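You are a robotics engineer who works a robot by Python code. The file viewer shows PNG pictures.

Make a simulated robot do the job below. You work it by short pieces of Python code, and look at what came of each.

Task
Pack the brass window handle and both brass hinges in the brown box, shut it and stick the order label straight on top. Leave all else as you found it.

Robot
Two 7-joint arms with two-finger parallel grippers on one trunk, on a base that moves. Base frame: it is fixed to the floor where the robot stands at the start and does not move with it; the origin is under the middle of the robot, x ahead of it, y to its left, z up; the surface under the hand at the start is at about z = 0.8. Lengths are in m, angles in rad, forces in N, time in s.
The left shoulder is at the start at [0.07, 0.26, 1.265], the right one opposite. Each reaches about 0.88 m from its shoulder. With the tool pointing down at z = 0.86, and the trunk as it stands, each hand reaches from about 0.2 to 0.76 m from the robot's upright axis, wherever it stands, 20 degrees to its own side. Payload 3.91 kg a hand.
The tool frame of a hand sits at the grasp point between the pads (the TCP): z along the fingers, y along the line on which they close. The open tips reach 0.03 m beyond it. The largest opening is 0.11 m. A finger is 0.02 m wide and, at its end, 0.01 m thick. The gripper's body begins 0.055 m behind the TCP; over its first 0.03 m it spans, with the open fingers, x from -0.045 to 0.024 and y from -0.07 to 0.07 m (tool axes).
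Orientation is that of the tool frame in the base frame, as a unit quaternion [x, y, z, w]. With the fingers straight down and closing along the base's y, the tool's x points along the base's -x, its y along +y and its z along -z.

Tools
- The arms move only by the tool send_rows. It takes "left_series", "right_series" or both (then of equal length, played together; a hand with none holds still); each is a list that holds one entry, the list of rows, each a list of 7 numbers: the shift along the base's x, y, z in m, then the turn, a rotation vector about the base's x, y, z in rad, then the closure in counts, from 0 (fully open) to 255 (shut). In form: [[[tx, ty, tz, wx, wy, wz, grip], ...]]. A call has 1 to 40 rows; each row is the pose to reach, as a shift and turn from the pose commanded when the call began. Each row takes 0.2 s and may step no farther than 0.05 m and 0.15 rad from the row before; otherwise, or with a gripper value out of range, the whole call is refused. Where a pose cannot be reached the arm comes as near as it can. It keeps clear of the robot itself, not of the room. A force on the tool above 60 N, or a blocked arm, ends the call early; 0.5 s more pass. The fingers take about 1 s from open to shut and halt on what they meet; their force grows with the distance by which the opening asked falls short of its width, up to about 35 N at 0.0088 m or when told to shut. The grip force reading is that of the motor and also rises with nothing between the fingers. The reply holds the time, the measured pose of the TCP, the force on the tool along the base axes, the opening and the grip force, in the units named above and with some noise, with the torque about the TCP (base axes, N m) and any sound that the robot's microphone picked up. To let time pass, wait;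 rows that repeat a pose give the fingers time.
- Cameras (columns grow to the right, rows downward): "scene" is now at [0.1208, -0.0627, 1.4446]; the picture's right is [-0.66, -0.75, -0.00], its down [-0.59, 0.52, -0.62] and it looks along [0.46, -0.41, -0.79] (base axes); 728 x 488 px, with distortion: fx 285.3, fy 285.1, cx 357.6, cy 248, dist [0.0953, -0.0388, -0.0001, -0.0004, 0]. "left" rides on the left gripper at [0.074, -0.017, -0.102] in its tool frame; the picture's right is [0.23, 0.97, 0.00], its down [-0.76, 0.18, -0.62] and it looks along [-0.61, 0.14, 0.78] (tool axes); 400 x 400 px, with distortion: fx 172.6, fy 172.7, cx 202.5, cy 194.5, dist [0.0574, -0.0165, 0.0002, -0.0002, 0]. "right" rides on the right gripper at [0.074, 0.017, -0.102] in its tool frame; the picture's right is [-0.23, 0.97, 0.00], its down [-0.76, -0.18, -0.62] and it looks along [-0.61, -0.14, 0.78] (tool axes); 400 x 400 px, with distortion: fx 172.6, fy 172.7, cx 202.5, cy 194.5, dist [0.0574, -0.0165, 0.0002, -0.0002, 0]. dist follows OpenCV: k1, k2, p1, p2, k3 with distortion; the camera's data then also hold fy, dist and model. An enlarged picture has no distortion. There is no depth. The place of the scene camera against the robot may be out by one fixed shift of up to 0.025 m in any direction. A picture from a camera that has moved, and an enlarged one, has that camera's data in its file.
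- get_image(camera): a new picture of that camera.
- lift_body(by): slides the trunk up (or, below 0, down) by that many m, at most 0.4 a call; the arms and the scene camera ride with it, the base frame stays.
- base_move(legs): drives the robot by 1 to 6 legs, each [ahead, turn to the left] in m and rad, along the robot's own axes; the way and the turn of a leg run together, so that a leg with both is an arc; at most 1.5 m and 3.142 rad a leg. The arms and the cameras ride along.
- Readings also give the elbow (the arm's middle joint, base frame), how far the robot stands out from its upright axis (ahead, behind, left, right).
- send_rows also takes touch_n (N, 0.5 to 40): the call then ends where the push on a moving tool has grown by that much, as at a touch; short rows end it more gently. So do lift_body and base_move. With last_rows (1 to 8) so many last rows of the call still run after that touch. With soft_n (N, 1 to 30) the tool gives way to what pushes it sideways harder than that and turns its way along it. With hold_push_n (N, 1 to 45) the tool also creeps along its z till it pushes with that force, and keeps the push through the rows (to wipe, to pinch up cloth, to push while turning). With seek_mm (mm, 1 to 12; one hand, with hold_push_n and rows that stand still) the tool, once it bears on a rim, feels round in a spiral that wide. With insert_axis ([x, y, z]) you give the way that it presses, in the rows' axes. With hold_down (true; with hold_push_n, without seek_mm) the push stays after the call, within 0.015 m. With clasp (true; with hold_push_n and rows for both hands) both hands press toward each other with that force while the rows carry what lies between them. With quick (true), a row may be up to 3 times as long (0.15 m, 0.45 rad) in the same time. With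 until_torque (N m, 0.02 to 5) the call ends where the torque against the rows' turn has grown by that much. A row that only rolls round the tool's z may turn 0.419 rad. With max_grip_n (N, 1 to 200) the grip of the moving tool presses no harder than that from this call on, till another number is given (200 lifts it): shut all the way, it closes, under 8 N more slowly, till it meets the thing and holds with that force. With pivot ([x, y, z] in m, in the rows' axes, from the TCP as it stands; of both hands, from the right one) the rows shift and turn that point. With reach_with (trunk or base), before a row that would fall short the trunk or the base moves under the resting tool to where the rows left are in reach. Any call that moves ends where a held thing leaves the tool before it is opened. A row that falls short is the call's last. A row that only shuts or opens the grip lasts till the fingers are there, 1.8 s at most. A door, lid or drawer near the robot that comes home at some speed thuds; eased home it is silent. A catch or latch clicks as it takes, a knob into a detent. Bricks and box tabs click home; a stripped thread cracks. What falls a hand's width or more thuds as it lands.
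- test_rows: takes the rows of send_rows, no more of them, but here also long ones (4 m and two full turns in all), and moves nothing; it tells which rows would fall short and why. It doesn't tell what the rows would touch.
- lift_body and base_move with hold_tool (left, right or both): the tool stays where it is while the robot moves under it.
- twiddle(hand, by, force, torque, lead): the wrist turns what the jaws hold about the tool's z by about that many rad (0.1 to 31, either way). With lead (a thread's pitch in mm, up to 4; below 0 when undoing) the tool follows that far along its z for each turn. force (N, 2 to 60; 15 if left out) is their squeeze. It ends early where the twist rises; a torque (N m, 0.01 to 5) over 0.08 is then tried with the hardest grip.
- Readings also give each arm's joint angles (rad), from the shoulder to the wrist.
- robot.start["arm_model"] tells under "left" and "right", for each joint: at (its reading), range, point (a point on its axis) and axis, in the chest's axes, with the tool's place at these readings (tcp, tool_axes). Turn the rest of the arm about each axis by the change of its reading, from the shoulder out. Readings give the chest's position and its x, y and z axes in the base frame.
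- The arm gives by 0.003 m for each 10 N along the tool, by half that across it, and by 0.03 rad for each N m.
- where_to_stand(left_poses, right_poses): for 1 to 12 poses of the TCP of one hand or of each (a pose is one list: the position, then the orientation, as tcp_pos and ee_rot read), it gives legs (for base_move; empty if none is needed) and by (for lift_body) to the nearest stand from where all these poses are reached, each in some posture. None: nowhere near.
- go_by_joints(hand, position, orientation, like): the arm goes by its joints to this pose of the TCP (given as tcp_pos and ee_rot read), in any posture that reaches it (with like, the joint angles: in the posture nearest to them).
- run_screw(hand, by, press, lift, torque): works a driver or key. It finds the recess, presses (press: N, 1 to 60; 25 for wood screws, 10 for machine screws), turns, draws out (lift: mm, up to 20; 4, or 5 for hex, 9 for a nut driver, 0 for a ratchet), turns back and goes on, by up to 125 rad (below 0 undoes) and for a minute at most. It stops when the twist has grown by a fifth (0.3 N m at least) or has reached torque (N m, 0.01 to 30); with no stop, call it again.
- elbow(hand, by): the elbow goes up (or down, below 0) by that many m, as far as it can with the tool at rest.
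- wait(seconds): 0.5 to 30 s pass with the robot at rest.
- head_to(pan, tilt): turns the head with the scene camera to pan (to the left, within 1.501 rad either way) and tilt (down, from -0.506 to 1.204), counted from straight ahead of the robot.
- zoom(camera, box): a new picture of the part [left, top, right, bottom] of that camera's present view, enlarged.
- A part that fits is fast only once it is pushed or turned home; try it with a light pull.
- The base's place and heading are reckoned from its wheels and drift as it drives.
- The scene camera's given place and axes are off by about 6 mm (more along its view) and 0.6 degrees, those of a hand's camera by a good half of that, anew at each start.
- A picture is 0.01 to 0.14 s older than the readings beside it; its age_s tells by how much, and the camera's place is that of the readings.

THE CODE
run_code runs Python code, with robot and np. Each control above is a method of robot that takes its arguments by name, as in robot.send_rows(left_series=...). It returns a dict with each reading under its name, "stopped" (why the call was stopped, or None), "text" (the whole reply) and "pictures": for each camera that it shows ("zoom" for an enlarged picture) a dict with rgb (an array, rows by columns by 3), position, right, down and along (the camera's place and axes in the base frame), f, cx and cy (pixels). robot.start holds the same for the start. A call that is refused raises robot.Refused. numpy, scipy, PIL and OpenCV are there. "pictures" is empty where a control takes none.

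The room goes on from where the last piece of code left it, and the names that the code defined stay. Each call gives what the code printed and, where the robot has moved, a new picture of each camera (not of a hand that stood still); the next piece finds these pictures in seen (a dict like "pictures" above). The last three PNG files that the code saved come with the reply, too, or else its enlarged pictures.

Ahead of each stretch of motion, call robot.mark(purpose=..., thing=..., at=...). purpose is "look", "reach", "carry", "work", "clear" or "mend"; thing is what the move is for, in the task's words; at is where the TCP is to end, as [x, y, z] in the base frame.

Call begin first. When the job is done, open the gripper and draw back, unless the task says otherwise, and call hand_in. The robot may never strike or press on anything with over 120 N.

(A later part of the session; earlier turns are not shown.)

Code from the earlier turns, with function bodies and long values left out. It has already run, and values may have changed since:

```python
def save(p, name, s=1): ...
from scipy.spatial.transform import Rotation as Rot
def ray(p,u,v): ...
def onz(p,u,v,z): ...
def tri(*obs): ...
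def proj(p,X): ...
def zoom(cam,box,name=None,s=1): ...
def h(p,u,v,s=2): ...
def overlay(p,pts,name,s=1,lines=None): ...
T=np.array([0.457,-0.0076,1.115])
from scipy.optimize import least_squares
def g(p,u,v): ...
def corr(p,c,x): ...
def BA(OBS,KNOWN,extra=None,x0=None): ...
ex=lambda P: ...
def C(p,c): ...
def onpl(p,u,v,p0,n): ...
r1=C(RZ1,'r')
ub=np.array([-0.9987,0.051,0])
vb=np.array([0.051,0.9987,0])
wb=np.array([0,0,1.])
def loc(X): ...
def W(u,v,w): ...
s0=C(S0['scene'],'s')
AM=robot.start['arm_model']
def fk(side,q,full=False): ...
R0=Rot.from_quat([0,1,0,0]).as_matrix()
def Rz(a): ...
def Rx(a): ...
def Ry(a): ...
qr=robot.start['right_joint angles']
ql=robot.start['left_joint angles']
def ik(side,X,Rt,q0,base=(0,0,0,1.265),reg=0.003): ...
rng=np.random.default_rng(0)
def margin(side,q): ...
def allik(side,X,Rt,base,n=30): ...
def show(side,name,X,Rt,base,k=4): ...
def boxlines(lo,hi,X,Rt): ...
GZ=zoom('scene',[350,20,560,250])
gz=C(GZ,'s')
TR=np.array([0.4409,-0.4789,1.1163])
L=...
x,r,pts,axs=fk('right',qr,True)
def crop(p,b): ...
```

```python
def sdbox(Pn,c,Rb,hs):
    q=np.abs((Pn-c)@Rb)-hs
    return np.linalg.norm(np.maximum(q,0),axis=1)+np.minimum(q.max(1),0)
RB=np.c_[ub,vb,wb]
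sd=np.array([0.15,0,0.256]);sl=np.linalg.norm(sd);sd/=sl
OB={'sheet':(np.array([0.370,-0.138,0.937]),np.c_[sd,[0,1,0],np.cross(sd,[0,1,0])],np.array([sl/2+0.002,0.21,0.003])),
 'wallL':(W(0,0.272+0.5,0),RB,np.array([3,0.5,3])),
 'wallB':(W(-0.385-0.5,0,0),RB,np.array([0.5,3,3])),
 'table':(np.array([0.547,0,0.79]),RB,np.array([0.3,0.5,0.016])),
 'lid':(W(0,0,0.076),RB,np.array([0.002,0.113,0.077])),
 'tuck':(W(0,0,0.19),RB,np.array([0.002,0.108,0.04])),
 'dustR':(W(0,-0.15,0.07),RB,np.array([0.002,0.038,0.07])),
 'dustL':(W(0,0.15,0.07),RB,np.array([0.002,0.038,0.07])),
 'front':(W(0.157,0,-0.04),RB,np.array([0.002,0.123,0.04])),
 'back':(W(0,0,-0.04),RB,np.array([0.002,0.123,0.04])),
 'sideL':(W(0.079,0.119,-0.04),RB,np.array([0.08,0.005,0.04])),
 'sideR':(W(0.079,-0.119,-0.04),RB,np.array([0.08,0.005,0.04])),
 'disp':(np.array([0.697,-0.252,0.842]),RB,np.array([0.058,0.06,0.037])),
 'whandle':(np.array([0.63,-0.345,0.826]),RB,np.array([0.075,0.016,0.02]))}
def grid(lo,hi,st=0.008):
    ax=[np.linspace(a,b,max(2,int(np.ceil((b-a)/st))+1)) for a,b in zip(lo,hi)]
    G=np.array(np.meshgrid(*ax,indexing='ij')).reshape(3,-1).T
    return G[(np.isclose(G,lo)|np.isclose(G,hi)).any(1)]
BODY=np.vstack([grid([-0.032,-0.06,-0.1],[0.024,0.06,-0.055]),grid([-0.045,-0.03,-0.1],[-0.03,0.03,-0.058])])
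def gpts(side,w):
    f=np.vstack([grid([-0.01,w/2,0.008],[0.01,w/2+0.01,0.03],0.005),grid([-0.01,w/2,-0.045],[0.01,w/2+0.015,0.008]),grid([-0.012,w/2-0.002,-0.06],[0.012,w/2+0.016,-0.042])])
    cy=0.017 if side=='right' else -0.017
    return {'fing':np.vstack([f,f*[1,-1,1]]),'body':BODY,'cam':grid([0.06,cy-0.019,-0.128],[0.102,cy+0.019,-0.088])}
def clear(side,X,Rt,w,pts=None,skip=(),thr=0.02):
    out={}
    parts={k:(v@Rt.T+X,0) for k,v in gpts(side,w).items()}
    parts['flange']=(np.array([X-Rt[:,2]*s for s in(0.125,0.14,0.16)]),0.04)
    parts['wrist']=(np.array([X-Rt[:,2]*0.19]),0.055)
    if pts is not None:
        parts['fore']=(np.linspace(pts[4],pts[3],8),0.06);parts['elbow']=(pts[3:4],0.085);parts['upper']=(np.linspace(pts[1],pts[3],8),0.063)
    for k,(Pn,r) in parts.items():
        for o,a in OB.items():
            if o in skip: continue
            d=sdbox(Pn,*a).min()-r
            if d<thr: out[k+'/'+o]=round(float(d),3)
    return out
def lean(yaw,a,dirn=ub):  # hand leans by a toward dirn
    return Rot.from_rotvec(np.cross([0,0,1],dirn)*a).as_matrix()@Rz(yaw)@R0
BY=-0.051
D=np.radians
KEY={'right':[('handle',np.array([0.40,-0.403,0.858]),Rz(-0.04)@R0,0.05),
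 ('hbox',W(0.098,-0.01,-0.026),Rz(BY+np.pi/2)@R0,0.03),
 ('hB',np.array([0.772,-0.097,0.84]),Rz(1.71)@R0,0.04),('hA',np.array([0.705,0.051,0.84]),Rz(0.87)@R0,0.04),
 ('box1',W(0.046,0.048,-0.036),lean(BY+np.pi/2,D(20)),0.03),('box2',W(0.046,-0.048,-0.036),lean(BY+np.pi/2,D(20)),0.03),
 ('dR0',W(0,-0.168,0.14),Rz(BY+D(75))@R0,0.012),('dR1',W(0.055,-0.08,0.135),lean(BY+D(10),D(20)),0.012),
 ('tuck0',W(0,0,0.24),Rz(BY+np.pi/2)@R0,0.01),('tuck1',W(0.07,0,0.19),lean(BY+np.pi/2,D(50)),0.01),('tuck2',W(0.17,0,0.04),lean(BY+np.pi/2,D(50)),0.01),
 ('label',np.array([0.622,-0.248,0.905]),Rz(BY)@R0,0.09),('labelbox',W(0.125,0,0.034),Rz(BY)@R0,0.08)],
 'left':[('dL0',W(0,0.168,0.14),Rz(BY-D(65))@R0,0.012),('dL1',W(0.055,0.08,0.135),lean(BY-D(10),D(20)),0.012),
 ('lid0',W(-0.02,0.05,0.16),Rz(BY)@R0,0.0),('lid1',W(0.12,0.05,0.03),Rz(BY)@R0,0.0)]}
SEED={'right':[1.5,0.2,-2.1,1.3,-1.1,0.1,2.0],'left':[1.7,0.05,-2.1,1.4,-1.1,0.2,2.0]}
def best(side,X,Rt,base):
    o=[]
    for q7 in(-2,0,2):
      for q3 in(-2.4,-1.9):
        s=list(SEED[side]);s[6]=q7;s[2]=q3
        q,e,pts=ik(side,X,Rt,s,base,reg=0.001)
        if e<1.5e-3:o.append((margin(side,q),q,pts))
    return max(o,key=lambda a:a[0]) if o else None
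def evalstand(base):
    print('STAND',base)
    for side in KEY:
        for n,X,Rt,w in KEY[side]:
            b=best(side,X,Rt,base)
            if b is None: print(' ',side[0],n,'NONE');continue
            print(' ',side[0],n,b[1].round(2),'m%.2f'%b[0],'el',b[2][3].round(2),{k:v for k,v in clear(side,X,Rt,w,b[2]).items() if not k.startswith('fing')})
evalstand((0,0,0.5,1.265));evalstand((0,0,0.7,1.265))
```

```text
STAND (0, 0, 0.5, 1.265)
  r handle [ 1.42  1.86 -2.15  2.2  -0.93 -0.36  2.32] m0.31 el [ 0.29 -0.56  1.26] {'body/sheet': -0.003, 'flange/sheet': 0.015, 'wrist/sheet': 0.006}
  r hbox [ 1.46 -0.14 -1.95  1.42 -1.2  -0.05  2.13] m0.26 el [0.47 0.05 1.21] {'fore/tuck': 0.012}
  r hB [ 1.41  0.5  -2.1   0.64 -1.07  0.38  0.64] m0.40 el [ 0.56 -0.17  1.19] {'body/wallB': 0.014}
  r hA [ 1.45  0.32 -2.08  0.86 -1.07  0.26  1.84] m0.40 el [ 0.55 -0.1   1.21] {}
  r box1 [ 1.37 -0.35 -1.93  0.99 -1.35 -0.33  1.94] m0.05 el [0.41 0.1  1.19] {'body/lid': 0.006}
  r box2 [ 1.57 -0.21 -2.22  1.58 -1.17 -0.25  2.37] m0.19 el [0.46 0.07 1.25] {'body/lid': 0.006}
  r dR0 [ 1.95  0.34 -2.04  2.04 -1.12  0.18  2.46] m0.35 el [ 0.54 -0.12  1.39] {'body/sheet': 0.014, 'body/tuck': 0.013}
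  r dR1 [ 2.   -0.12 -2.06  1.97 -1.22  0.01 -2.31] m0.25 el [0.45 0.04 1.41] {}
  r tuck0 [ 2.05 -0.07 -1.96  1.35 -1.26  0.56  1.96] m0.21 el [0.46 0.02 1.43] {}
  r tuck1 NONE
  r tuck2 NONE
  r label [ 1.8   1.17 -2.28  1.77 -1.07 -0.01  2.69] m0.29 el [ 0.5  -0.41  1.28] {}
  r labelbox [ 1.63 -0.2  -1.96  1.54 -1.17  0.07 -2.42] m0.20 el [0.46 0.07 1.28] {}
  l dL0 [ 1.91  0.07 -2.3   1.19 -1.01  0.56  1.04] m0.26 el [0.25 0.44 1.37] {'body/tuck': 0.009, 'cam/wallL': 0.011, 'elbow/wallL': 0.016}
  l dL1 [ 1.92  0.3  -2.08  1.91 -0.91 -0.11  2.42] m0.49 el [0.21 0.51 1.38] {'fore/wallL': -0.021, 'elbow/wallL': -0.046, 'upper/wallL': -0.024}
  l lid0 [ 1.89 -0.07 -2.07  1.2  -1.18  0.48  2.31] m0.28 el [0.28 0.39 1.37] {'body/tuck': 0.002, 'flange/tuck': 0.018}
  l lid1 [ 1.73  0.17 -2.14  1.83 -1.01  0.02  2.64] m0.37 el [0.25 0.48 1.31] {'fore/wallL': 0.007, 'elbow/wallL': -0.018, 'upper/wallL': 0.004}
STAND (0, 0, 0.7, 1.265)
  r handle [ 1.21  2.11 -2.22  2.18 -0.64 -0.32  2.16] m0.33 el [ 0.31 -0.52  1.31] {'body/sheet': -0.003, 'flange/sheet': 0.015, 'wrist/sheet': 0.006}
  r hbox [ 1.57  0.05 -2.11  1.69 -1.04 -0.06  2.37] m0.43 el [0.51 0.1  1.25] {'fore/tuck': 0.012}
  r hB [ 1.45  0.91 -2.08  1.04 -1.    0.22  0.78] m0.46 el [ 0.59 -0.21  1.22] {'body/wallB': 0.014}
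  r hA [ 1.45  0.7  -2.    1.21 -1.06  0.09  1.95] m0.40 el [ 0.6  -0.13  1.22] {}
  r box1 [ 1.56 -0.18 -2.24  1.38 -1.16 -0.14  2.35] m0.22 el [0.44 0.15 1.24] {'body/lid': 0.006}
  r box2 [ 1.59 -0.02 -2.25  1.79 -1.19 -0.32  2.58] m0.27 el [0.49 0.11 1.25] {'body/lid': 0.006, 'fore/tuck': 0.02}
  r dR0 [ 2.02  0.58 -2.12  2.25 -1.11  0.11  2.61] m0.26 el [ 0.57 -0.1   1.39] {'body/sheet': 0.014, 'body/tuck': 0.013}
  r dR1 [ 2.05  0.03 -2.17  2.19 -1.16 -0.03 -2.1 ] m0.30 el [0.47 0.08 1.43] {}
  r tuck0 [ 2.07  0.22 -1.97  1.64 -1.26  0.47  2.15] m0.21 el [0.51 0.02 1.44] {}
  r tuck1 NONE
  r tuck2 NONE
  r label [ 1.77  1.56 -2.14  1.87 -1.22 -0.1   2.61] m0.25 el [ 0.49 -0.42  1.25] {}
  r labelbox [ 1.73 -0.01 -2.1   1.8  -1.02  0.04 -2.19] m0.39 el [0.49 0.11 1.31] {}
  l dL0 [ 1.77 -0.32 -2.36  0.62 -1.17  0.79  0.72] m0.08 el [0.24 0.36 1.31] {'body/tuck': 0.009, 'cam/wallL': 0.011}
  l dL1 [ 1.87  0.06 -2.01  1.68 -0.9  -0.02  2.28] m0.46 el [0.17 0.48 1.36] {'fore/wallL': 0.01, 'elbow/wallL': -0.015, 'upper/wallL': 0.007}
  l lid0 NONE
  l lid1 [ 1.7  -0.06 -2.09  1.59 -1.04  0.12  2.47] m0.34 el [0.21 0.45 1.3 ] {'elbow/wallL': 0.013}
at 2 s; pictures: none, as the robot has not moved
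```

```python
def frame(z,y):
    z=np.array(z,float);z/=np.linalg.norm(z);y=np.array(y,float);y-=z*(y@z);y/=np.linalg.norm(y);return np.c_[np.cross(y,z),y,z]
def tuckpose(phi,beta,v0=0.0,rho=0.055,th=np.pi/2):
    a=th-phi;et=np.cos(a)*ub+np.sin(a)*wb;en=np.sin(a)*ub-np.cos(a)*wb   # en: inner face normal
    back=np.cos(beta)*et-np.sin(beta)*vb
    tip=W(0.153*np.cos(th),v0,0.153*np.sin(th))+rho*et
    return tip+0.03*back,frame(-back,en)
KEY={'right':[('handle',np.array([0.40,-0.403,0.858]),Rz(-0.04)@R0,0.05),
 ('hbox',W(0.098,-0.02,-0.026),Rz(BY+np.pi/2)@R0,0.03),
 ('hB',np.array([0.772,-0.097,0.84]),Rz(1.71)@R0,0.04),
 ('box1',W(0.046,0.048,-0.036),lean(BY+np.pi/2,D(20)),0.03),('box2',W(0.046,-0.048,-0.036),lean(BY+np.pi/2,D(20)),0.03),
 ('dR0',W(0,-0.15,0.148),Rz(BY-D(100))@R0,0.008),('dR1',W(0.045,-0.08,0.148),Rz(BY+D(180))@R0,0.012),
 ('dL0',W(0,0.15,0.148),Rz(BY+D(100))@R0,0.008),('dL1',W(0.045,0.08,0.148),Rz(BY+D(180))@R0,0.012)]+
 [('tuck%d'%p,)+tuckpose(D(p),D(50))+(0.004,) for p in(0,60,90,120)]+
 [('roof',W(0.11,0,0.07),Rz(BY+np.pi/2)@R0,0.08),
 ('label',np.array([0.622,-0.248,0.905]),Rz(BY+np.pi)@R0,0.09),('labelbox',W(0.125,0,0.034),Rz(BY+np.pi)@R0,0.08)]}
def best(side,X,Rt,base):
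    o=[]
    for q7 in(-2,0,2):
      for s in([1.5,0.2,-2.3,1.3,-1.1,0.1,0],[1.3,0.5,-1.7,1.9,-1.1,-0.5,0],[0.5,0.3,-0.8,2,-0.3,-1,0]):
        s=list(s);s[6]=q7
        q,e,pts=ik(side,X,Rt,s,base,reg=0.001)
        if e<1.5e-3:o.append((margin(side,q),q,pts))
    return max(o,key=lambda a:a[0]) if o else None
evalstand((0,0,0.65,1.265));evalstand((0,0,0.8,1.265))
for hd in(0.65,0.8):
  for Xr in([0.457,-0.008,1.115],[0.457,0.0,1.4],[0.40,0.1,1.45],[0.35,0.1,1.3],[0.35,0.15,1.5]):
    base=(0,0,hd,1.265);X=Rz(hd)@np.array(Xr);Rt=Rz(hd)@R0
    q,e,pts=ik('left',X,Rt,ql,base);print(hd,Xr,X.round(2),q.round(2),round(e,4),pts[3].round(2),clear('left',X,Rt,0.11,pts))
```

```text
STAND (0, 0, 0.65, 1.265)
  r handle [ 1.25  2.05 -2.18  2.19 -0.72 -0.34  2.2 ] m0.32 el [ 0.3  -0.53  1.3 ] {'body/sheet': -0.003, 'flange/sheet': 0.015, 'wrist/sheet': 0.006}
  r hbox [ 1.55  0.03 -2.07  1.67 -1.07 -0.07  2.33] m0.39 el [0.5  0.08 1.24] {'fore/tuck': 0.011}
  r hB [ 1.47  0.81 -2.13  0.99 -0.98  0.27  0.79] m0.43 el [ 0.59 -0.2   1.22] {'body/wallB': 0.014}
  r box1 [ 1.54 -0.23 -2.21  1.3  -1.18 -0.14  2.29] m0.17 el [0.43 0.14 1.23] {'body/lid': 0.006}
  r box2 [ 1.56 -0.05 -2.21  1.73 -1.22 -0.32  2.51] m0.25 el [0.49 0.1  1.24] {'body/lid': 0.006, 'fore/tuck': 0.019}
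  r dR0 [ 2.01  0.48 -2.1   2.15 -1.1   0.16 -0.66] m0.36 el [ 0.56 -0.09  1.4 ] {'body/tuck': 0.017, 'cam/tuck': 0.009}
  r dR1 [ 2.    0.25 -2.07  2.03 -1.05  0.21  0.86] m0.42 el [ 0.53 -0.01  1.41] {'body/tuck': 0.019, 'cam/tuck': 0.014}
  r dL0 [ 1.86 -0.38 -2.5   0.77 -0.91  0.9   1.86] m0.03 el [0.39 0.16 1.34] {'body/tuck': 0.017, 'cam/tuck': 0.006}
  r dL1 [ 2.02 -0.17 -2.3   1.38 -0.83  0.57  0.74] m0.23 el [0.43 0.11 1.41] {'body/tuck': 0.019, 'cam/tuck': 0.014}
  r tuck0 [ 1.5   0.74 -1.34  2.21 -0.99 -0.4   2.03] m0.30 el [ 0.59 -0.17  1.25] {'body/tuck': 0.014}
  r tuck60 [ 1.26  0.45 -1.69  2.43 -0.26 -1.76  0.69] m0.09 el [ 0.56 -0.07  1.15] {}
  r tuck90 [-0.14 -0.12 -0.7   2.26  0.58 -0.48 -2.07] m0.25 el [ 0.15 -0.13  0.89] {'cam/sheet': 0.01}
  r tuck120 [ 0.13  0.27 -1.11  1.98  0.9   0.01 -2.01] m0.54 el [ 0.31 -0.19  0.9 ] {'cam/sheet': 0.003, 'wrist/sheet': 0.007, 'wrist/front': 0.017, 'wrist/sideR': 0.016, 'fore/sheet': -0.029, 'elbow/sheet': -0.054, 'elbow/table': 0.007, 'upper/sheet': -0.032}
  r roof [ 1.73  0.   -1.96  1.75 -1.16  0.09  2.43] m0.30 el [0.5  0.08 1.31] {}
  r label [ 1.83  1.46 -2.23  1.85 -1.18 -0.08 -0.51] m0.29 el [ 0.49 -0.42  1.26] {}
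  r labelbox [ 1.78 -0.1  -2.18  1.75 -0.92  0.1   0.95] m0.30 el [0.47 0.11 1.32] {}
STAND (0, 0, 0.8, 1.265)
  r handle [-0.06  1.84 -1.89  2.15  0.38 -0.27  2.21] m0.36 el [ 0.5  -0.39  1.34] {'body/sheet': -0.003, 'flange/sheet': 0.015, 'wrist/sheet': 0.006}
  r hbox [ 1.56  0.2  -2.1   1.84 -1.06 -0.14  2.46] m0.41 el [0.53 0.11 1.25] {'fore/tuck': 0.005}
  r hB [ 1.45  1.09 -2.07  1.16 -0.99  0.18  0.8 ] m0.48 el [ 0.6  -0.21  1.23] {'body/wallB': 0.014}
  r box1 [ 1.56 -0.05 -2.21  1.5  -1.2  -0.2   2.44] m0.27 el [0.47 0.17 1.24] {'body/lid': 0.006}
  r box2 [ 1.58  0.09 -2.25  1.89 -1.23 -0.37  2.67] m0.24 el [0.51 0.13 1.25] {'body/lid': 0.006, 'fore/tuck': 0.013}
  r dR0 [ 2.05  0.67 -2.14  2.31 -1.14  0.11 -0.56] m0.21 el [ 0.59 -0.08  1.39] {'body/tuck': 0.017, 'cam/tuck': 0.009}
  r dR1 [ 2.01  0.44 -2.09  2.19 -1.09  0.15  0.96] m0.33 el [0.56 0.01 1.4 ] {'body/tuck': 0.019, 'cam/tuck': 0.014}
  r dL0 [ 1.85 -0.07 -2.19  1.01 -1.16  0.57  1.8 ] m0.31 el [0.45 0.17 1.35] {'body/tuck': 0.017, 'cam/tuck': 0.006}
  r dL1 [ 2.01  0.06 -2.24  1.57 -0.93  0.43  0.79] m0.33 el [0.48 0.12 1.41] {'body/tuck': 0.019, 'cam/tuck': 0.014}
  r tuck0 [ 1.87  0.93 -1.87  2.36 -0.69 -0.44  2.12] m0.15 el [ 0.61 -0.16  1.33] {'body/tuck': 0.014}
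  r tuck60 NONE
  r tuck90 [-0.28 -0.21 -0.48  2.36  0.43 -0.46 -2.11] m0.15 el [ 0.12 -0.12  0.9 ] {'cam/sheet': 0.01}
  r tuck120 [ 0.05  0.35 -1.06  2.07  1.    0.04 -2.05] m0.45 el [ 0.33 -0.18  0.9 ] {'cam/sheet': 0.003, 'wrist/sheet': 0.007, 'wrist/front': 0.017, 'wrist/sideR': 0.016, 'fore/sheet': -0.049, 'elbow/sheet': -0.074, 'elbow/table': 0.01, 'upper/sheet': -0.052}
  r roof [ 1.75  0.17 -2.    1.92 -1.14  0.03  2.57] m0.33 el [0.52 0.11 1.32] {}
  r label [ 0.25  1.77 -0.92  1.93 -0.88 -0.03 -0.49] m0.58 el [ 0.51 -0.39  1.32] {}
  r labelbox [ 1.77  0.08 -2.17  1.91 -0.96  0.    1.05] m0.39 el [0.5  0.14 1.32] {}
0.65 [0.457, -0.008, 1.115] [0.37 0.27 1.12] [ 2.17 -0.05 -1.99  1.77 -1.01  0.5  -2.88] 0.0 [0.18 0.41 1.47] {}
0.65 [0.457, 0.0, 1.4] [0.36 0.28 1.4 ] [ 2.81 -0.18 -2.4   1.35 -0.61  1.4  -2.98] 0.0001 [0.06 0.27 1.61] {}
0.65 [0.4, 0.1, 1.45] [0.26 0.32 1.45] [ 2.95  0.02 -2.48  1.53 -0.52  1.46 -2.98] 0.0369 [-0.02  0.3   1.63] {}
0.65 [0.35, 0.1, 1.3] [0.22 0.29 1.3 ] [ 2.6   0.31 -1.77  2.1  -1.12  0.9  -2.81] 0.0 [0.   0.44 1.58] {}
0.65 [0.35, 0.15, 1.5] [0.19 0.33 1.5 ] [ 2.95  0.36 -1.96  1.82 -1.09  1.26 -2.98] 0.0877 [-0.1   0.38  1.62] {}
0.8 [0.457, -0.008, 1.115] [0.32 0.32 1.12] [ 2.17 -0.05 -1.99  1.77 -1.01  0.5  -2.88] 0.0 [0.12 0.43 1.47] {}
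0.8 [0.457, 0.0, 1.4] [0.32 0.33 1.4 ] [ 2.81 -0.18 -2.4   1.35 -0.61  1.4  -2.98] 0.0001 [0.02 0.27 1.61] {}
0.8 [0.4, 0.1, 1.45] [0.21 0.36 1.45] [ 2.95  0.02 -2.48  1.53 -0.52  1.46 -2.98] 0.0369 [-0.06  0.29  1.63] {}
0.8 [0.35, 0.1, 1.3] [0.17 0.32 1.3 ] [ 2.6   0.31 -1.77  2.1  -1.12  0.9  -2.81] 0.0 [-0.06  0.43  1.58] {}
0.8 [0.35, 0.15, 1.5] [0.14 0.36 1.5 ] [ 2.95  0.36 -1.96  1.82 -1.09  1.26 -2.98] 0.0877 [-0.16  0.36  1.62] {}
at 2 s; pictures: none, as the robot has not moved
```

```python
def fkw(side,q,base):
    x,r,pts,axs=fk(side,q,True);B=Rz(base[2]);o=np.array([base[0],base[1],base[3]])
    return B@x+o,B@r,pts@B.T+o
b0=(0,0,0,1.265)
for X in([0.43,-0.45,0.97],[0.42,-0.403,0.858]):
    show('right',str(X),np.array(X),Rz(-0.04)@R0,b0,k=10)
```

```text
right [0.43, -0.45, 0.97] 11
     [-0.85  2.55 -0.06  2.02 -0.34  0.16  2.62] m 0.02 el [ 0.32 -0.47  1.45] j5 [ 0.42 -0.44  1.24]
     [-0.85  2.55 -0.06  2.02 -0.34  0.16  2.62] m 0.02 el [ 0.32 -0.47  1.45] j5 [ 0.42 -0.44  1.24]
     [-0.85  2.55 -0.06  2.02 -0.34  0.16  2.62] m 0.02 el [ 0.32 -0.47  1.45] j5 [ 0.42 -0.44  1.24]
     [2.13 0.15 2.55 2.02 0.43 0.15 2.79] m 0.02 el [ 0.4  -0.33  1.44] j5 [ 0.42 -0.45  1.24]
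     [2.13 0.15 2.55 2.02 0.43 0.15 2.79] m 0.02 el [ 0.4  -0.33  1.44] j5 [ 0.42 -0.45  1.24]
     [-1.13  2.07  0.81  1.98 -1.15  0.04  2.45] m 0.02 el [ 0.26 -0.58  1.33] j5 [ 0.43 -0.45  1.24]
     [ 1.62 -0.19  1.75  1.96  1.4  -0.02  2.98] m 0.02 el [ 0.45 -0.22  1.28] j5 [ 0.43 -0.45  1.24]
     [ 1.61  1.16 -1.74  1.96 -1.45 -0.03  2.4 ] m 0.02 el [ 0.25 -0.59  1.27] j5 [ 0.43 -0.45  1.24]
     [ 1.61  1.16 -1.74  1.96 -1.45 -0.03  2.4 ] m 0.02 el [ 0.25 -0.59  1.27] j5 [ 0.43 -0.45  1.24]
     [ 1.61  1.16 -1.74  1.96 -1.45 -0.03  2.4 ] m 0.02 el [ 0.25 -0.59  1.27] j5 [ 0.43 -0.45  1.24]
     [ 1.61  1.16 -1.74  1.96 -1.45 -0.03  2.4 ] m 0.02 el [ 0.25 -0.59  1.27] j5 [ 0.43 -0.45  1.24]
right [0.42, -0.403, 0.858] 4
     [ 1.77 -0.03  2.5   1.95  0.63 -0.11  2.98] m 0.02 el [ 0.45 -0.27  1.31] j5 [ 0.43 -0.4   1.13]
     [ 1.32  1.04 -1.75  1.91 -1.23 -0.25  2.45] m 0.23 el [ 0.28 -0.57  1.21] j5 [ 0.43 -0.42  1.12]
     [ 1.16  1.05 -1.51  1.9  -1.35 -0.29  2.42] m 0.12 el [ 0.27 -0.57  1.18] j5 [ 0.44 -0.42  1.12]
     [ 1.03  1.03 -1.31  1.88 -1.45 -0.32  2.4 ] m 0.02 el [ 0.26 -0.57  1.16] j5 [ 0.44 -0.42  1.12]
at 2 s; pictures: none, as the robot has not moved
```

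```python
def jacq(side,q):
    x,r,pts,axs=fk(side,q,True);return np.vstack([np.cross(axs,x-pts).T,0.3*axs.T]),x,r
def manifold(side,q0,st=0.08,n=60):
    rg=np.array(AM[side]['range']);_,X,Rt=jacq(side,q0);out=[np.array(q0,float)]
    for sg in(1,-1):
        q=np.array(q0,float);prev=None;acc=[]
        for k in range(n):
            J,x,r=jacq(side,q);nv=np.linalg.svd(J)[2][-1]
            if prev is None: nv=nv*sg*np.sign(nv[np.argmax(abs(nv))])
            elif nv@prev<0: nv=-nv
            prev=nv;q=q+st*nv
            for _ in range(3):
                J,x,r=jacq(side,q);q=q+np.linalg.pinv(J)@np.r_[X-x,0.3*Rot.from_matrix(Rt@r.T).as_rotvec()]
            if margin(side,q)<0: break
            acc.append(q.copy())
        out=out+acc if sg>0 else acc[::-1]+out
    return out
def showman(side,q0,base,every=3):
    for q in manifold(side,q0)[::every]: print('   ',q.round(2),'m%.2f'%margin(side,q),fkw(side,q,base)[2][3].round(2))
Xp=np.array([0.43,-0.46,0.97]);Rp=Rz(-0.04)@R0
q1,e,_=ik('right',Xp,Rp,[1.8,1.1,-2.1,2,-1.2,0,2.4],b0);print(q1,e);showman('right',q1,b0)
print('start');showman('right',np.array(qr),b0)
for t in np.linspace(0,1,11):
    q=np.array(qr)*(1-t)+q1*t;X,Rt,pts=fkw('right',q,b0);print(round(t,1),X.round(3),Rt[:,2].round(2),pts[3].round(2),clear('right',X,Rt,0.11,pts))
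```

```text
[ 1.866   1.141  -2.1035  1.9519 -1.2821  0.0168  2.3914] 4.4306608021183725e-06
    [ 2.12  1.04 -2.52  1.97 -1.04  0.07  2.44] m0.04 [ 0.26 -0.58  1.35]
    [ 2.02  1.09 -2.34  1.96 -1.15  0.05  2.41] m0.22 [ 0.25 -0.59  1.33]
    [ 1.91  1.13 -2.16  1.95 -1.25  0.02  2.4 ] m0.21 [ 0.25 -0.59  1.31]
    [ 1.78  1.16 -1.98  1.95 -1.34  0.    2.38] m0.13 [ 0.25 -0.6   1.29]
    [ 1.66  1.17 -1.8   1.94 -1.42 -0.02  2.37] m0.05 [ 0.24 -0.6   1.27]
start
    [-0.47  2.54 -0.07  1.97 -0.57  0.51  2.47] m0.03 [ 0.24 -0.48  1.53]
    [-0.47  2.44  0.05  1.96 -0.74  0.49  2.42] m0.12 [ 0.23 -0.5   1.51]
    [-0.49  2.35  0.19  1.95 -0.91  0.46  2.39] m0.22 [ 0.22 -0.53  1.49]
    [-0.53  2.26  0.34  1.94 -1.07  0.43  2.35] m0.30 [ 0.22 -0.55  1.47]
    [-0.59  2.18  0.49  1.93 -1.21  0.4   2.32] m0.26 [ 0.22 -0.56  1.44]
    [-0.67  2.12  0.66  1.91 -1.34  0.36  2.3 ] m0.13 [ 0.22 -0.57  1.42]
    [-0.77  2.07  0.84  1.9  -1.45  0.33  2.28] m0.01 [ 0.23 -0.58  1.4 ]
0.0 [ 0.441 -0.479  1.116] [ 0. -0. -1.] [ 0.22 -0.55  1.46] {}
0.1 [ 0.404 -0.543  1.119] [ 0.05 -0.01 -1.  ] [ 0.16 -0.58  1.45] {}
0.2 [ 0.366 -0.581  1.1  ] [ 0.08  0.03 -1.  ] [ 0.11 -0.6   1.42] {}
0.3 [ 0.338 -0.593  1.065] [ 0.1   0.09 -0.99] [ 0.08 -0.62  1.38] {}
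0.4 [ 0.325 -0.583  1.023] [ 0.1   0.17 -0.98] [ 0.07 -0.63  1.34] {}
0.5 [ 0.328 -0.556  0.984] [ 0.09  0.24 -0.97] [ 0.07 -0.64  1.29] {}
0.6 [ 0.342 -0.521  0.956] [ 0.06  0.29 -0.96] [ 0.1  -0.64  1.26] {}
0.7 [ 0.362 -0.486  0.939] [ 0.03  0.29 -0.96] [ 0.13 -0.63  1.24] {}
0.8 [ 0.385 -0.46   0.936] [-0.    0.25 -0.97] [ 0.18 -0.62  1.24] {}
0.9 [ 0.408 -0.45   0.946] [-0.02  0.15 -0.99] [ 0.22 -0.61  1.26] {}
1.0 [ 0.43 -0.46  0.97] [ 0. -0. -1.] [ 0.25 -0.59  1.3 ] {}
at 2 s; pictures: none, as the robot has not moved
```

```python
from scipy.interpolate import PchipInterpolator
ST={'last':robot.start,'cmd':{},'grip':{'left':0.11,'right':0.11},'base':(0,0,0,1.265)}
def pose(side,r=None):
    r=r or ST['last'];return np.array(r[side+'_tcp_pos']),Rot.from_quat(r[side+'_ee_rot']).as_matrix()
def cmd(side): return ST['cmd'].get(side) or pose(side)
def upd(r,sides=('right',),quiet=False):
    ST['last']=r;b=r['robot x, y, heading'];ST['base']=(b[0],b[1],b[2],r['chest position'][2])
    if not quiet:
        print('t',r['t'],'stopped:',r['stopped'],'base',np.round(ST['base'],3))
        for s in sides:
            print(' ',s,np.array(r[s+'_tcp_pos']),'loc',loc(np.array(r[s+'_tcp_pos'])),'w',r[s+'_width'],'gf',r[s+'_grasp_force'],'F',r[s+'_ft_force'],'M',r[s+'_moment'],'\n   q',r[s+'_joint angles'],'el',r[s+'_elbow'])
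        known=('t:','left_','right_','trunk','robot x','stands','chest','head')
        for l in r['text'].split('\n'):
            if not l.startswith(known): print('  >>',l)
    return r
def cnt(w): return float(np.clip(round(255*(1-w/0.11)),0,255))
def plan(side,wps,v=0.035,wv=0.11,n=None,ease=True):
    X0,Rc=cmd(side);P_=[np.r_[X0,0,0,0,ST['grip'][side]]]
    for X,Rt,w in wps: P_.append(np.r_[X,Rot.from_matrix(Rt@Rc.T).as_rotvec(),w])
    P_=np.array(P_);d=np.diff(P_,axis=0)
    seg=np.maximum.reduce([np.linalg.norm(d[:,:3],axis=1)/v,np.linalg.norm(d[:,3:6],axis=1)/wv,np.abs(d[:,6])/0.03,np.full(len(d),0.2)])
    s=np.r_[0,np.cumsum(seg)];f=PchipInterpolator(s,P_,axis=0)
    N=n or int(np.ceil(s[-1]))+(2 if ease and s[-1]>2 else 0)
    while True:
        sp=np.ones(N)
        if ease and N>=4: sp[0]=sp[-1]=0.35;sp[1]=min(sp[1],0.75);sp[-2]=min(sp[-2],0.7)
        Q=f(np.minimum(np.cumsum(sp)/sp.sum(),1)*s[-1]);dd=np.diff(np.vstack([P_[:1],Q]),axis=0)
        if np.linalg.norm(dd[:,:3],axis=1).max()<0.049 and np.linalg.norm(dd[:,3:6],axis=1).max()<0.147: break
        N+=1
    return [(q[:3],Rot.from_rotvec(q[3:6]).as_matrix()@Rc,q[6]) for q in Q]
def torows(side,traj):
    X0,Rc=cmd(side)
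    return [[*map(float,X-X0),*map(float,Rot.from_matrix(Rt@Rc.T).as_rotvec()),cnt(w)] for X,Rt,w in traj]
def check(side,traj,skip=(),thr=0.015,verbose=False,q=None,base=None):
    q=np.array(ST['last'][side+'_joint angles']) if q is None else q;worst={};mm=9;em=0
    for X,Rt,w in traj:
        q,e,pts=ik(side,X,Rt,q,base or ST['base']);mm=min(mm,margin(side,q));em=max(em,e)
        c=clear(side,X,Rt,max(w,0),pts,skip,thr)
        if verbose: print('  ',X.round(3),q.round(2),round(e,3),c)
        for k,v in c.items(): worst[k]=min(worst.get(k,9),v)
    print('check',side,len(traj),'rows; margin %.2f err %.3f'%(mm,em),'q',q.round(2),'el',pts[3].round(2),worst);return q
def test(**tr): print(robot.test_rows(**{s+'_series':[torows(s,t)] for s,t in tr.items()})['text'])
def run(right=None,left=None,**kw):
    tr={s:t for s,t in(('right',right),('left',left)) if t is not None}
    N=max(len(t) for t in tr.values());tr={s:t+[t[-1]]*(N-len(t)) for s,t in tr.items()}
    r=robot.send_rows(**{s+'_series':[torows(s,t)] for s,t in tr.items()},**kw)
    upd(r,tuple(tr))
    for s,t in tr.items():
        ST['grip'][s]=t[-1][2];Xm,Rm=pose(s)
        ok=r['stopped'] is None and np.linalg.norm(Xm-t[-1][0])<0.006 and not any(k in kw for k in('soft_n','hold_push_n'))
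        ST['cmd'][s]=(t[-1][0],t[-1][1]) if ok else None
        print('  err',(Xm-t[-1][0]).round(4),Rot.from_matrix(Rm@t[-1][1].T).as_rotvec().round(3))
    return r
def mark(p,t,X): robot.mark(purpose=p,thing=t,at=[round(float(a),3) for a in X])
def quat(Rt): return [float(a) for a in Rot.from_matrix(Rt).as_quat()]
Rh=Rx(D(6))@Rz(-0.04)@R0
print(Rh[:,2])
Xp=np.array([0.425,-0.455,0.965])
q1,e,_=ik('right',Xp,Rh,[1.9,1.1,-2.16,2,-1.2,0,2.4],b0)
worst={}
for t in np.linspace(0,1,21):
    q=np.array(qr)*(1-t)+q1*t;X,Rt,pts=fkw('right',q,b0)
    for k,v in clear('right',X,Rt,0.11,pts,thr=0.04).items(): worst[k]=min(worst.get(k,9),v)
print(q1,worst)
mark('reach','brass window handle',[0.415,-0.403,0.858])
r=upd(robot.go_by_joints(hand='right',position=list(map(float,Xp)),orientation=quat(Rh),like=list(map(float,q1))))
ST['cmd']['right']=(Xp,Rh)
```

```text
[ 0.      0.1045 -0.9945]
[ 1.8985  1.181  -2.1656  1.9407 -1.1871  0.09    2.3389] {'fing/sheet': 0.033}
t 6.6 stopped: None base [-0.001 -0.     0.001  1.265]
  right [ 0.4241 -0.4561  0.9649] loc [ 0.0219 -0.7166  0.0779] w 0.1099 gf 0.1 F [-0.4, -0.1, 0.0] M [0.02, 0.0, 0.02] 
   q [1.834, 1.199, -2.066, 1.937, -1.232, 0.082, 2.332] el [0.2328, -0.6036, 1.2936]
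at 7 s; pictures: scene, right
```

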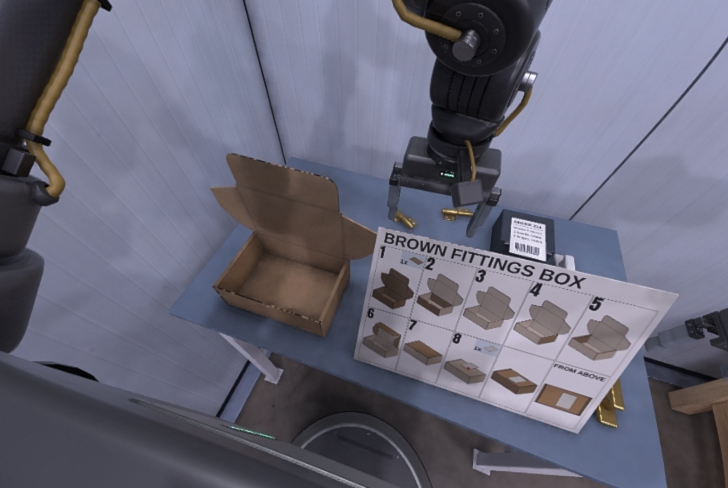

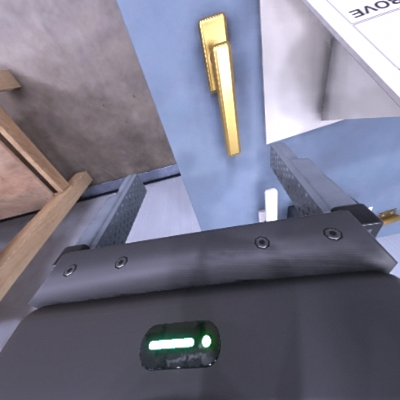

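```python
RZ3=zoom('right',[150,5,300,165],'z1.png',2);r3=C(RZ3,'r')
lev=[onz(*h(r1,*uv),0.845) for uv in[(277,176),(358,162),(378,730),(308,738)]]
pl=[onz(*h(r1,*uv),0.813) for uv in[(230,68),(350,38),(255,410)]]
overlay(r3,lev+pl+[[0.4857,-0.3465,0.808]],'z1.png',2)
RZ4=zoom('right',[270,0,400,130],'z2.png',2)
```

```text
at 7 s; pictures: z1.png, z2.png
```

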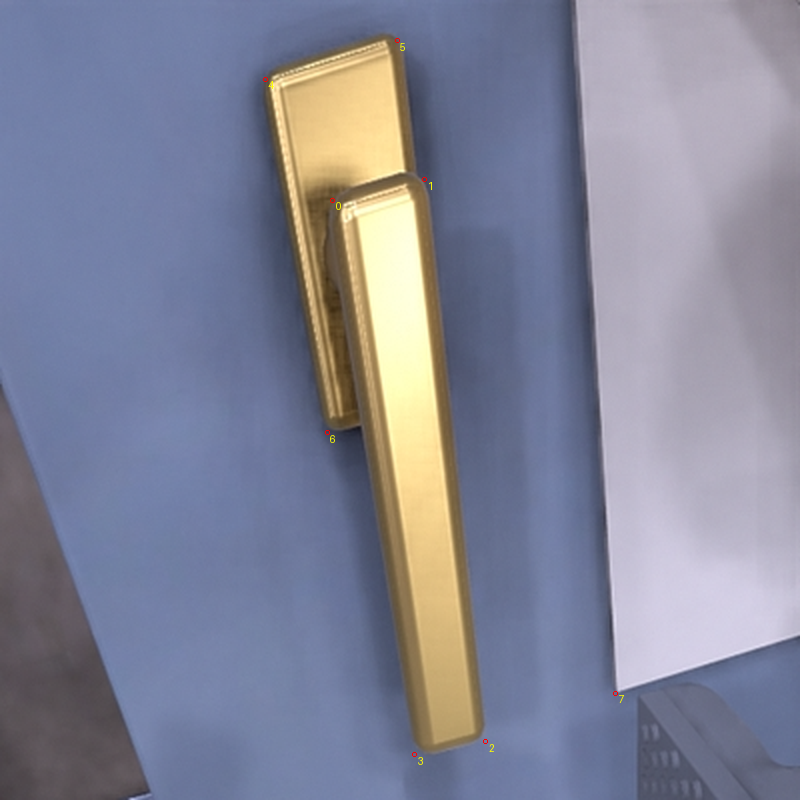

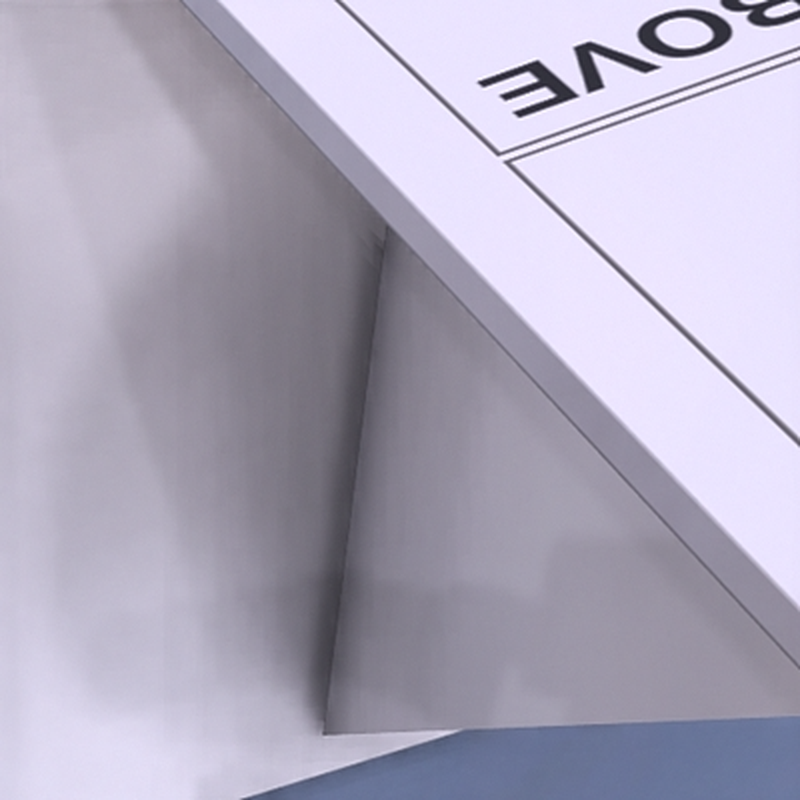

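```python
Xg=np.array([0.415,-0.4053,0.856])
tr=plan('right',[(np.array([0.420,-0.420,0.90]),Rh,0.075),(Xg,Rh,0.05)],v=0.025)
check('right',tr)
run(right=tr)
r=run(right=[(Xg,Rh,0.0)],max_grip_n=30)
```

```text
check right 7 rows; margin 0.25 err 0.000 q [ 1.54  1.06 -2.12  1.91 -0.96 -0.12  2.4 ] el [ 0.28 -0.58  1.24] {'body/sheet': 0.009}
t 8.4 stopped: None base [-0.001 -0.     0.001  1.266]
  right [ 0.4141 -0.4056  0.8544] loc [ 0.0344 -0.6667 -0.0326] w 0.0497 gf 0.1 F [-0.4, 0.2, -0.5] M [-0.03, 0.03, 0.0] 
   q [1.536, 1.058, -2.11, 1.906, -0.96, -0.117, 2.4] el [0.2772, -0.5786, 1.2418]
  >> right joints allow a turn about the tool's z of: [0.524, -5.411]
  err [-0.0009 -0.0003 -0.0016] [-0.001  0.004 -0.002]
t 9.7 stopped: None base [-0.001 -0.     0.001  1.266]
  right [ 0.414  -0.4058  0.8552] loc [ 0.0345 -0.6669 -0.0318] w 0.0198 gf 20.0 F [-0.2, 0.1, 1.4] M [-0.08, 0.1, 0.08] 
   q [1.536, 1.065, -2.108, 1.911, -0.956, -0.126, 2.396] el [0.2744, -0.5769, 1.2442]
  >> right joints allow a turn about the tool's z of: [0.524, -5.411]
  err [-0.001  -0.0005 -0.0008] [-0.001 -0.004 -0.   ]
at 10 s; pictures: scene, right
```

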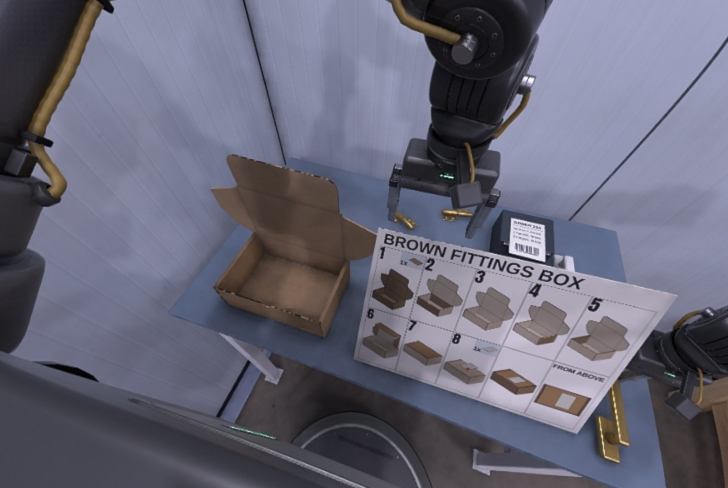

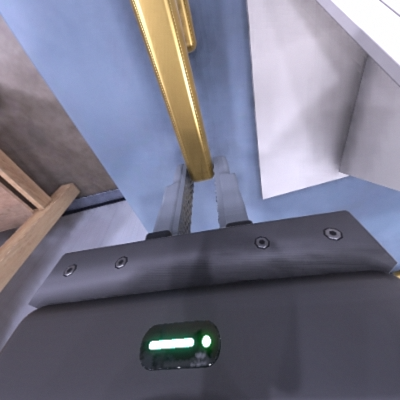

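```python
Z1=zoom('scene',[570,330,728,480],'z1.png',1.5);Z2=zoom('right',[110,0,300,250],'z2.png',2)
overlay(C(Z1,'s'),lev+pl,'z1.png',1.5,boxlines([-0.01,0.01,-0.055],[0.01,0.02,0.03],*pose('right'))+boxlines([-0.01,-0.02,-0.055],[0.01,-0.01,0.03],*pose('right')))
overlay(C(Z2,'r'),lev+pl,'z2.png',2,boxlines([-0.01,0.01,-0.055],[0.01,0.02,0.03],*pose('right'))+boxlines([-0.01,-0.02,-0.055],[0.01,-0.01,0.03],*pose('right')))
```

```text
at 10 s; pictures: z1.png, z2.png
```

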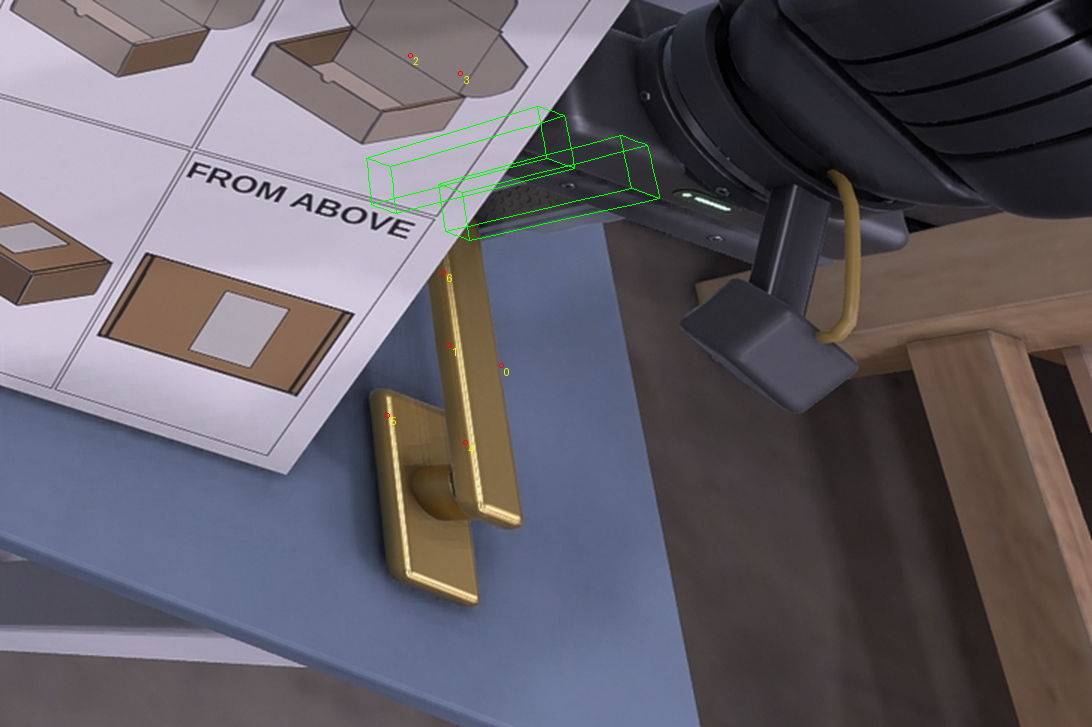

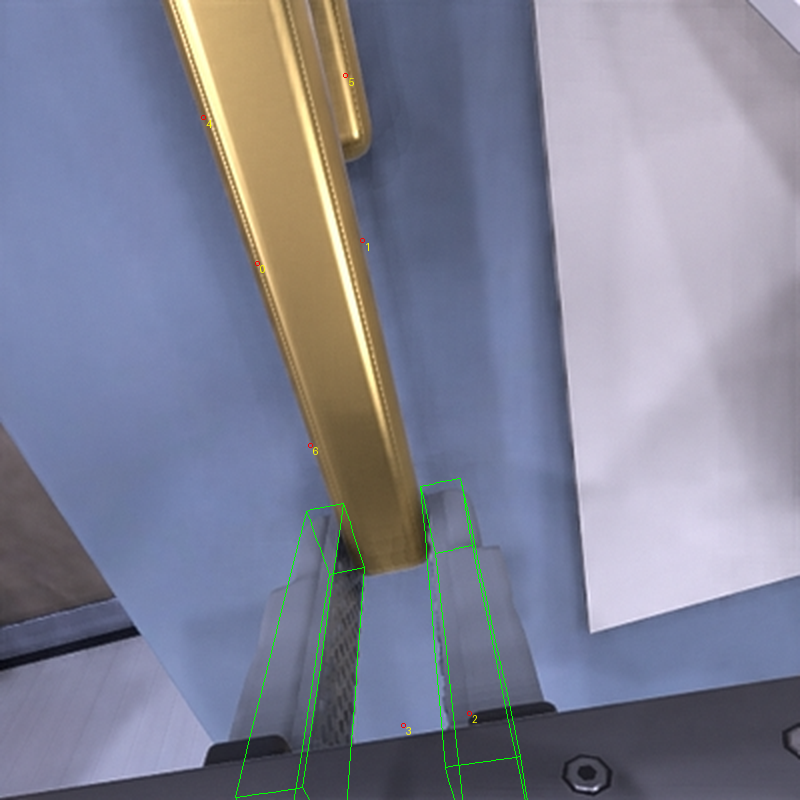

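```python
a=C(Z1,'s');b=C(Z2,'r')
print('plate',[onz(*g(a,*uv),0.813) for uv in[(476,602),(402,575),(385,392)]])
print('lever',[onz(*g(a,*uv),0.845) for uv in[(521,524),(482,510),(480,242)]])
print('plate far-left corner',tri(g(a,385,392),h(b,368,152)))
print('lever hand',[onz(*h(b,*uv),0.843) for uv in[(165,0),(308,0),(366,574),(427,563),(258,268),(365,250)]])
print(ST['last']['text'])
```

```text
plate [array([ 0.2706, -0.4078,  0.813 ]), array([ 0.2716, -0.3828,  0.813 ]), array([ 0.3356, -0.3861,  0.813 ])]
lever [array([ 0.294, -0.406,  0.845]), array([ 0.2946, -0.3933,  0.845 ]), array([ 0.3946, -0.4104,  0.845 ])]
plate far-left corner (array([ 0.3372, -0.3858,  0.8125]), [0.0016, 0.0016])
lever hand [array([ 0.3165, -0.4095,  0.843 ]), array([ 0.3213, -0.3906,  0.843 ]), array([ 0.4143, -0.4108,  0.843 ]), array([ 0.4161, -0.3961,  0.843 ]), array([ 0.349 , -0.4101,  0.843 ]), array([ 0.3516, -0.3917,  0.843 ])]
t: 9.7
left_tcp_pos: [0.4573, -0.0077, 1.1148]
left_ee_rot: [0.0, 1.0, 0.0, 0.0]
left_ft_force: [0.2, 0.0, -0.5]
left_mean force: [0.03, 0.0, 0.2]
left_moment: [0.02, 0.01, -0.01]
left_width: 0.11
left_grasp_force: 0.1
left_joint angles: [2.169, -0.045, -1.997, 1.773, -1.005, 0.499, -2.88]
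left_elbow: [0.3872, 0.2138, 1.4689]
right_tcp_pos: [0.414, -0.4058, 0.8552]
right_ee_rot: [0.02, 0.998, 0.052, 0.001]
right_ft_force: [-0.2, 0.1, 1.4]
right_mean force: [0.11, -0.4, 0.04]
right_moment: [-0.08, 0.1, 0.08]
right_width: 0.0198
right_grasp_force: 20.0
right_joint angles: [1.536, 1.065, -2.108, 1.911, -0.956, -0.126, 2.396]
right_elbow: [0.2744, -0.5769, 1.2442]
right joints allow a turn about the tool's z of: [0.524, -5.411]
trunk travel left (down, up): [-0.775, 0.165]
robot x, y, heading: [-0.0007, -0.0004, 0.001]
stands out: [0.506, 0.284, 0.323, 0.658]
chest position: [0.0007, -0.0002, 1.2664]
chest axes: [[1.0, 0.0, -0.0003], [0.0, 1.0, 0.0001], [0.0003, -0.0001, 1.0]]
head pan, tilt: [0.302, 0.949]
at 10 s; pictures: none, as the robot has not moved
```

```python
Rv=Rz(-0.04)@R0
X1=np.array([0.515,-0.418,0.857])
mark('mend','brass window handle',[0.43,-0.415,0.857])
tr=plan('right',[(X1,Rv,0.0)],v=0.018);check('right',tr)
run(right=tr)
Pa=robot.get_image(camera='right')['pictures']['right'];save(Pa,'z1.png',2)
```

```text
check right 8 rows; margin 0.45 err 0.000 q [ 1.55  0.83 -2.11  1.53 -1.02  0.01  2.32] el [ 0.34 -0.52  1.25] {'body/sheet': 0.012}
t 12.4 stopped: None base [-0.001 -0.     0.001  1.268]
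  right [ 0.5145 -0.4174  0.858 ] loc [-0.0664 -0.6734 -0.029 ] w 0.0197 gf 27.9 F [0.0, 0.9, -1.2] M [-0.01, -0.22, 0.02] 
   q [1.548, 0.838, -2.103, 1.545, -1.018, -0.005, 2.32] el [0.3427, -0.5244, 1.2461]
  >> right joints allow a turn about the tool's z of: [0.698, -5.411]
  err [-0.0005  0.0006  0.001 ] [-0.    -0.004  0.004]
at 12 s; pictures: scene, right, z1.png
```

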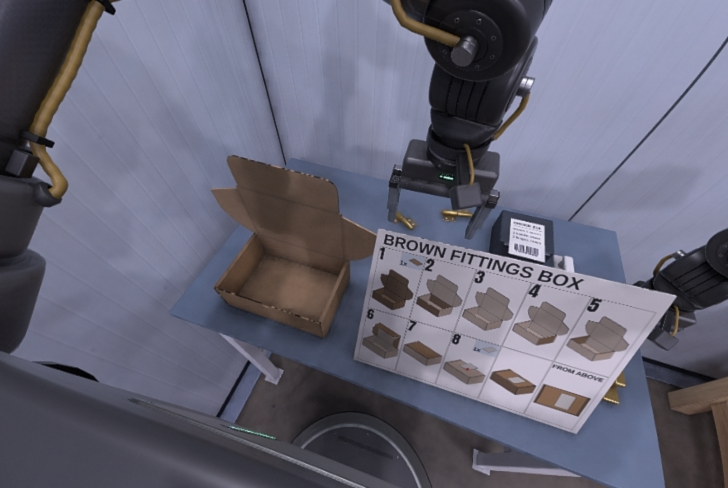

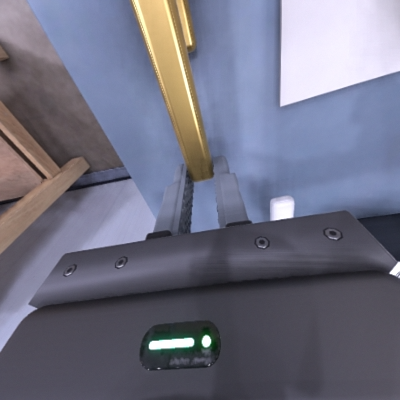

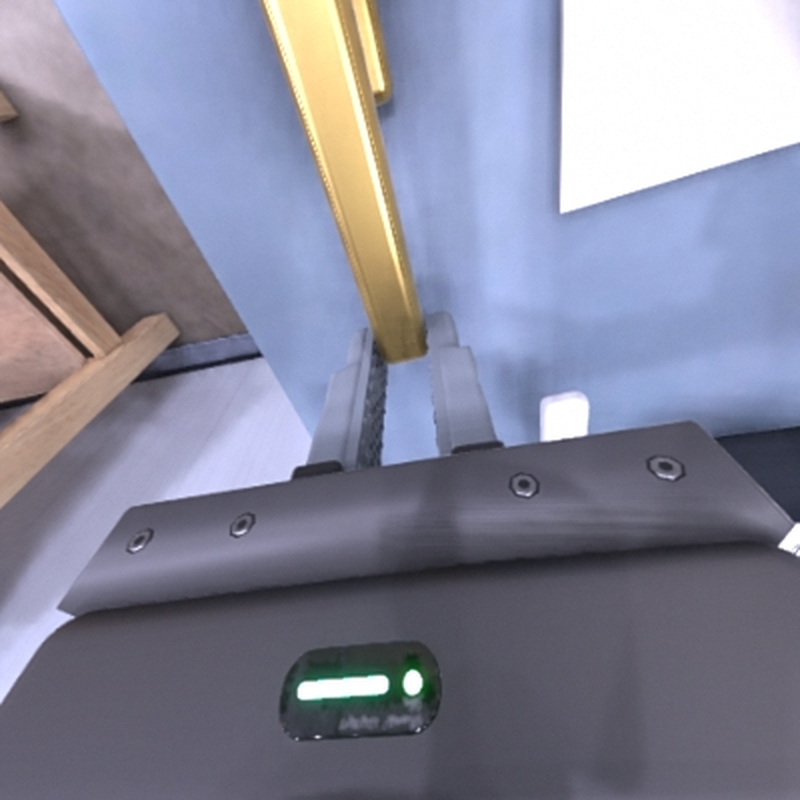

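```python
X2=np.array([0.438,-0.4143,0.855])
tr=[(X1+[0,0,-0.002],Rv,0.0),(X1+[0,0,-0.003],Rv,0.04),(X1+[0,0,-0.003],Rv,0.04),(X1+[-0.003,0,-0.003],Rv,0.04)]
tr+=[(X1+[-0.003,0,-0.003]+(X2-X1-[-0.003,0,-0.003])*t,Rv,0.04) for t in(0.15,0.42,0.7,0.92,1)]
check('right',tr)
run(right=tr)
```

```text
check right 9 rows; margin 0.45 err 0.000 q [ 1.55  0.98 -2.12  1.83 -1.02 -0.15  2.43] el [ 0.3  -0.56  1.25] {'wrist/sheet': 0.011}
t 15.1 stopped: None base [-0.001 -0.     0.001  1.263]
  right [ 0.4358 -0.4153  0.8541] loc [ 0.0123 -0.6753 -0.0329] w 0.0405 gf 0.0 F [-0.6, -0.5, -0.2] M [0.0, 0.03, 0.02] 
   q [1.567, 0.983, -2.136, 1.852, -1.018, -0.154, 2.435] el [0.301, -0.5615, 1.2462]
  >> right joints allow a turn about the tool's z of: [0.524, -5.411]
  err [-0.0022 -0.001  -0.0009] [ 0.002 -0.004  0.004]
at 15 s; pictures: scene, right
```

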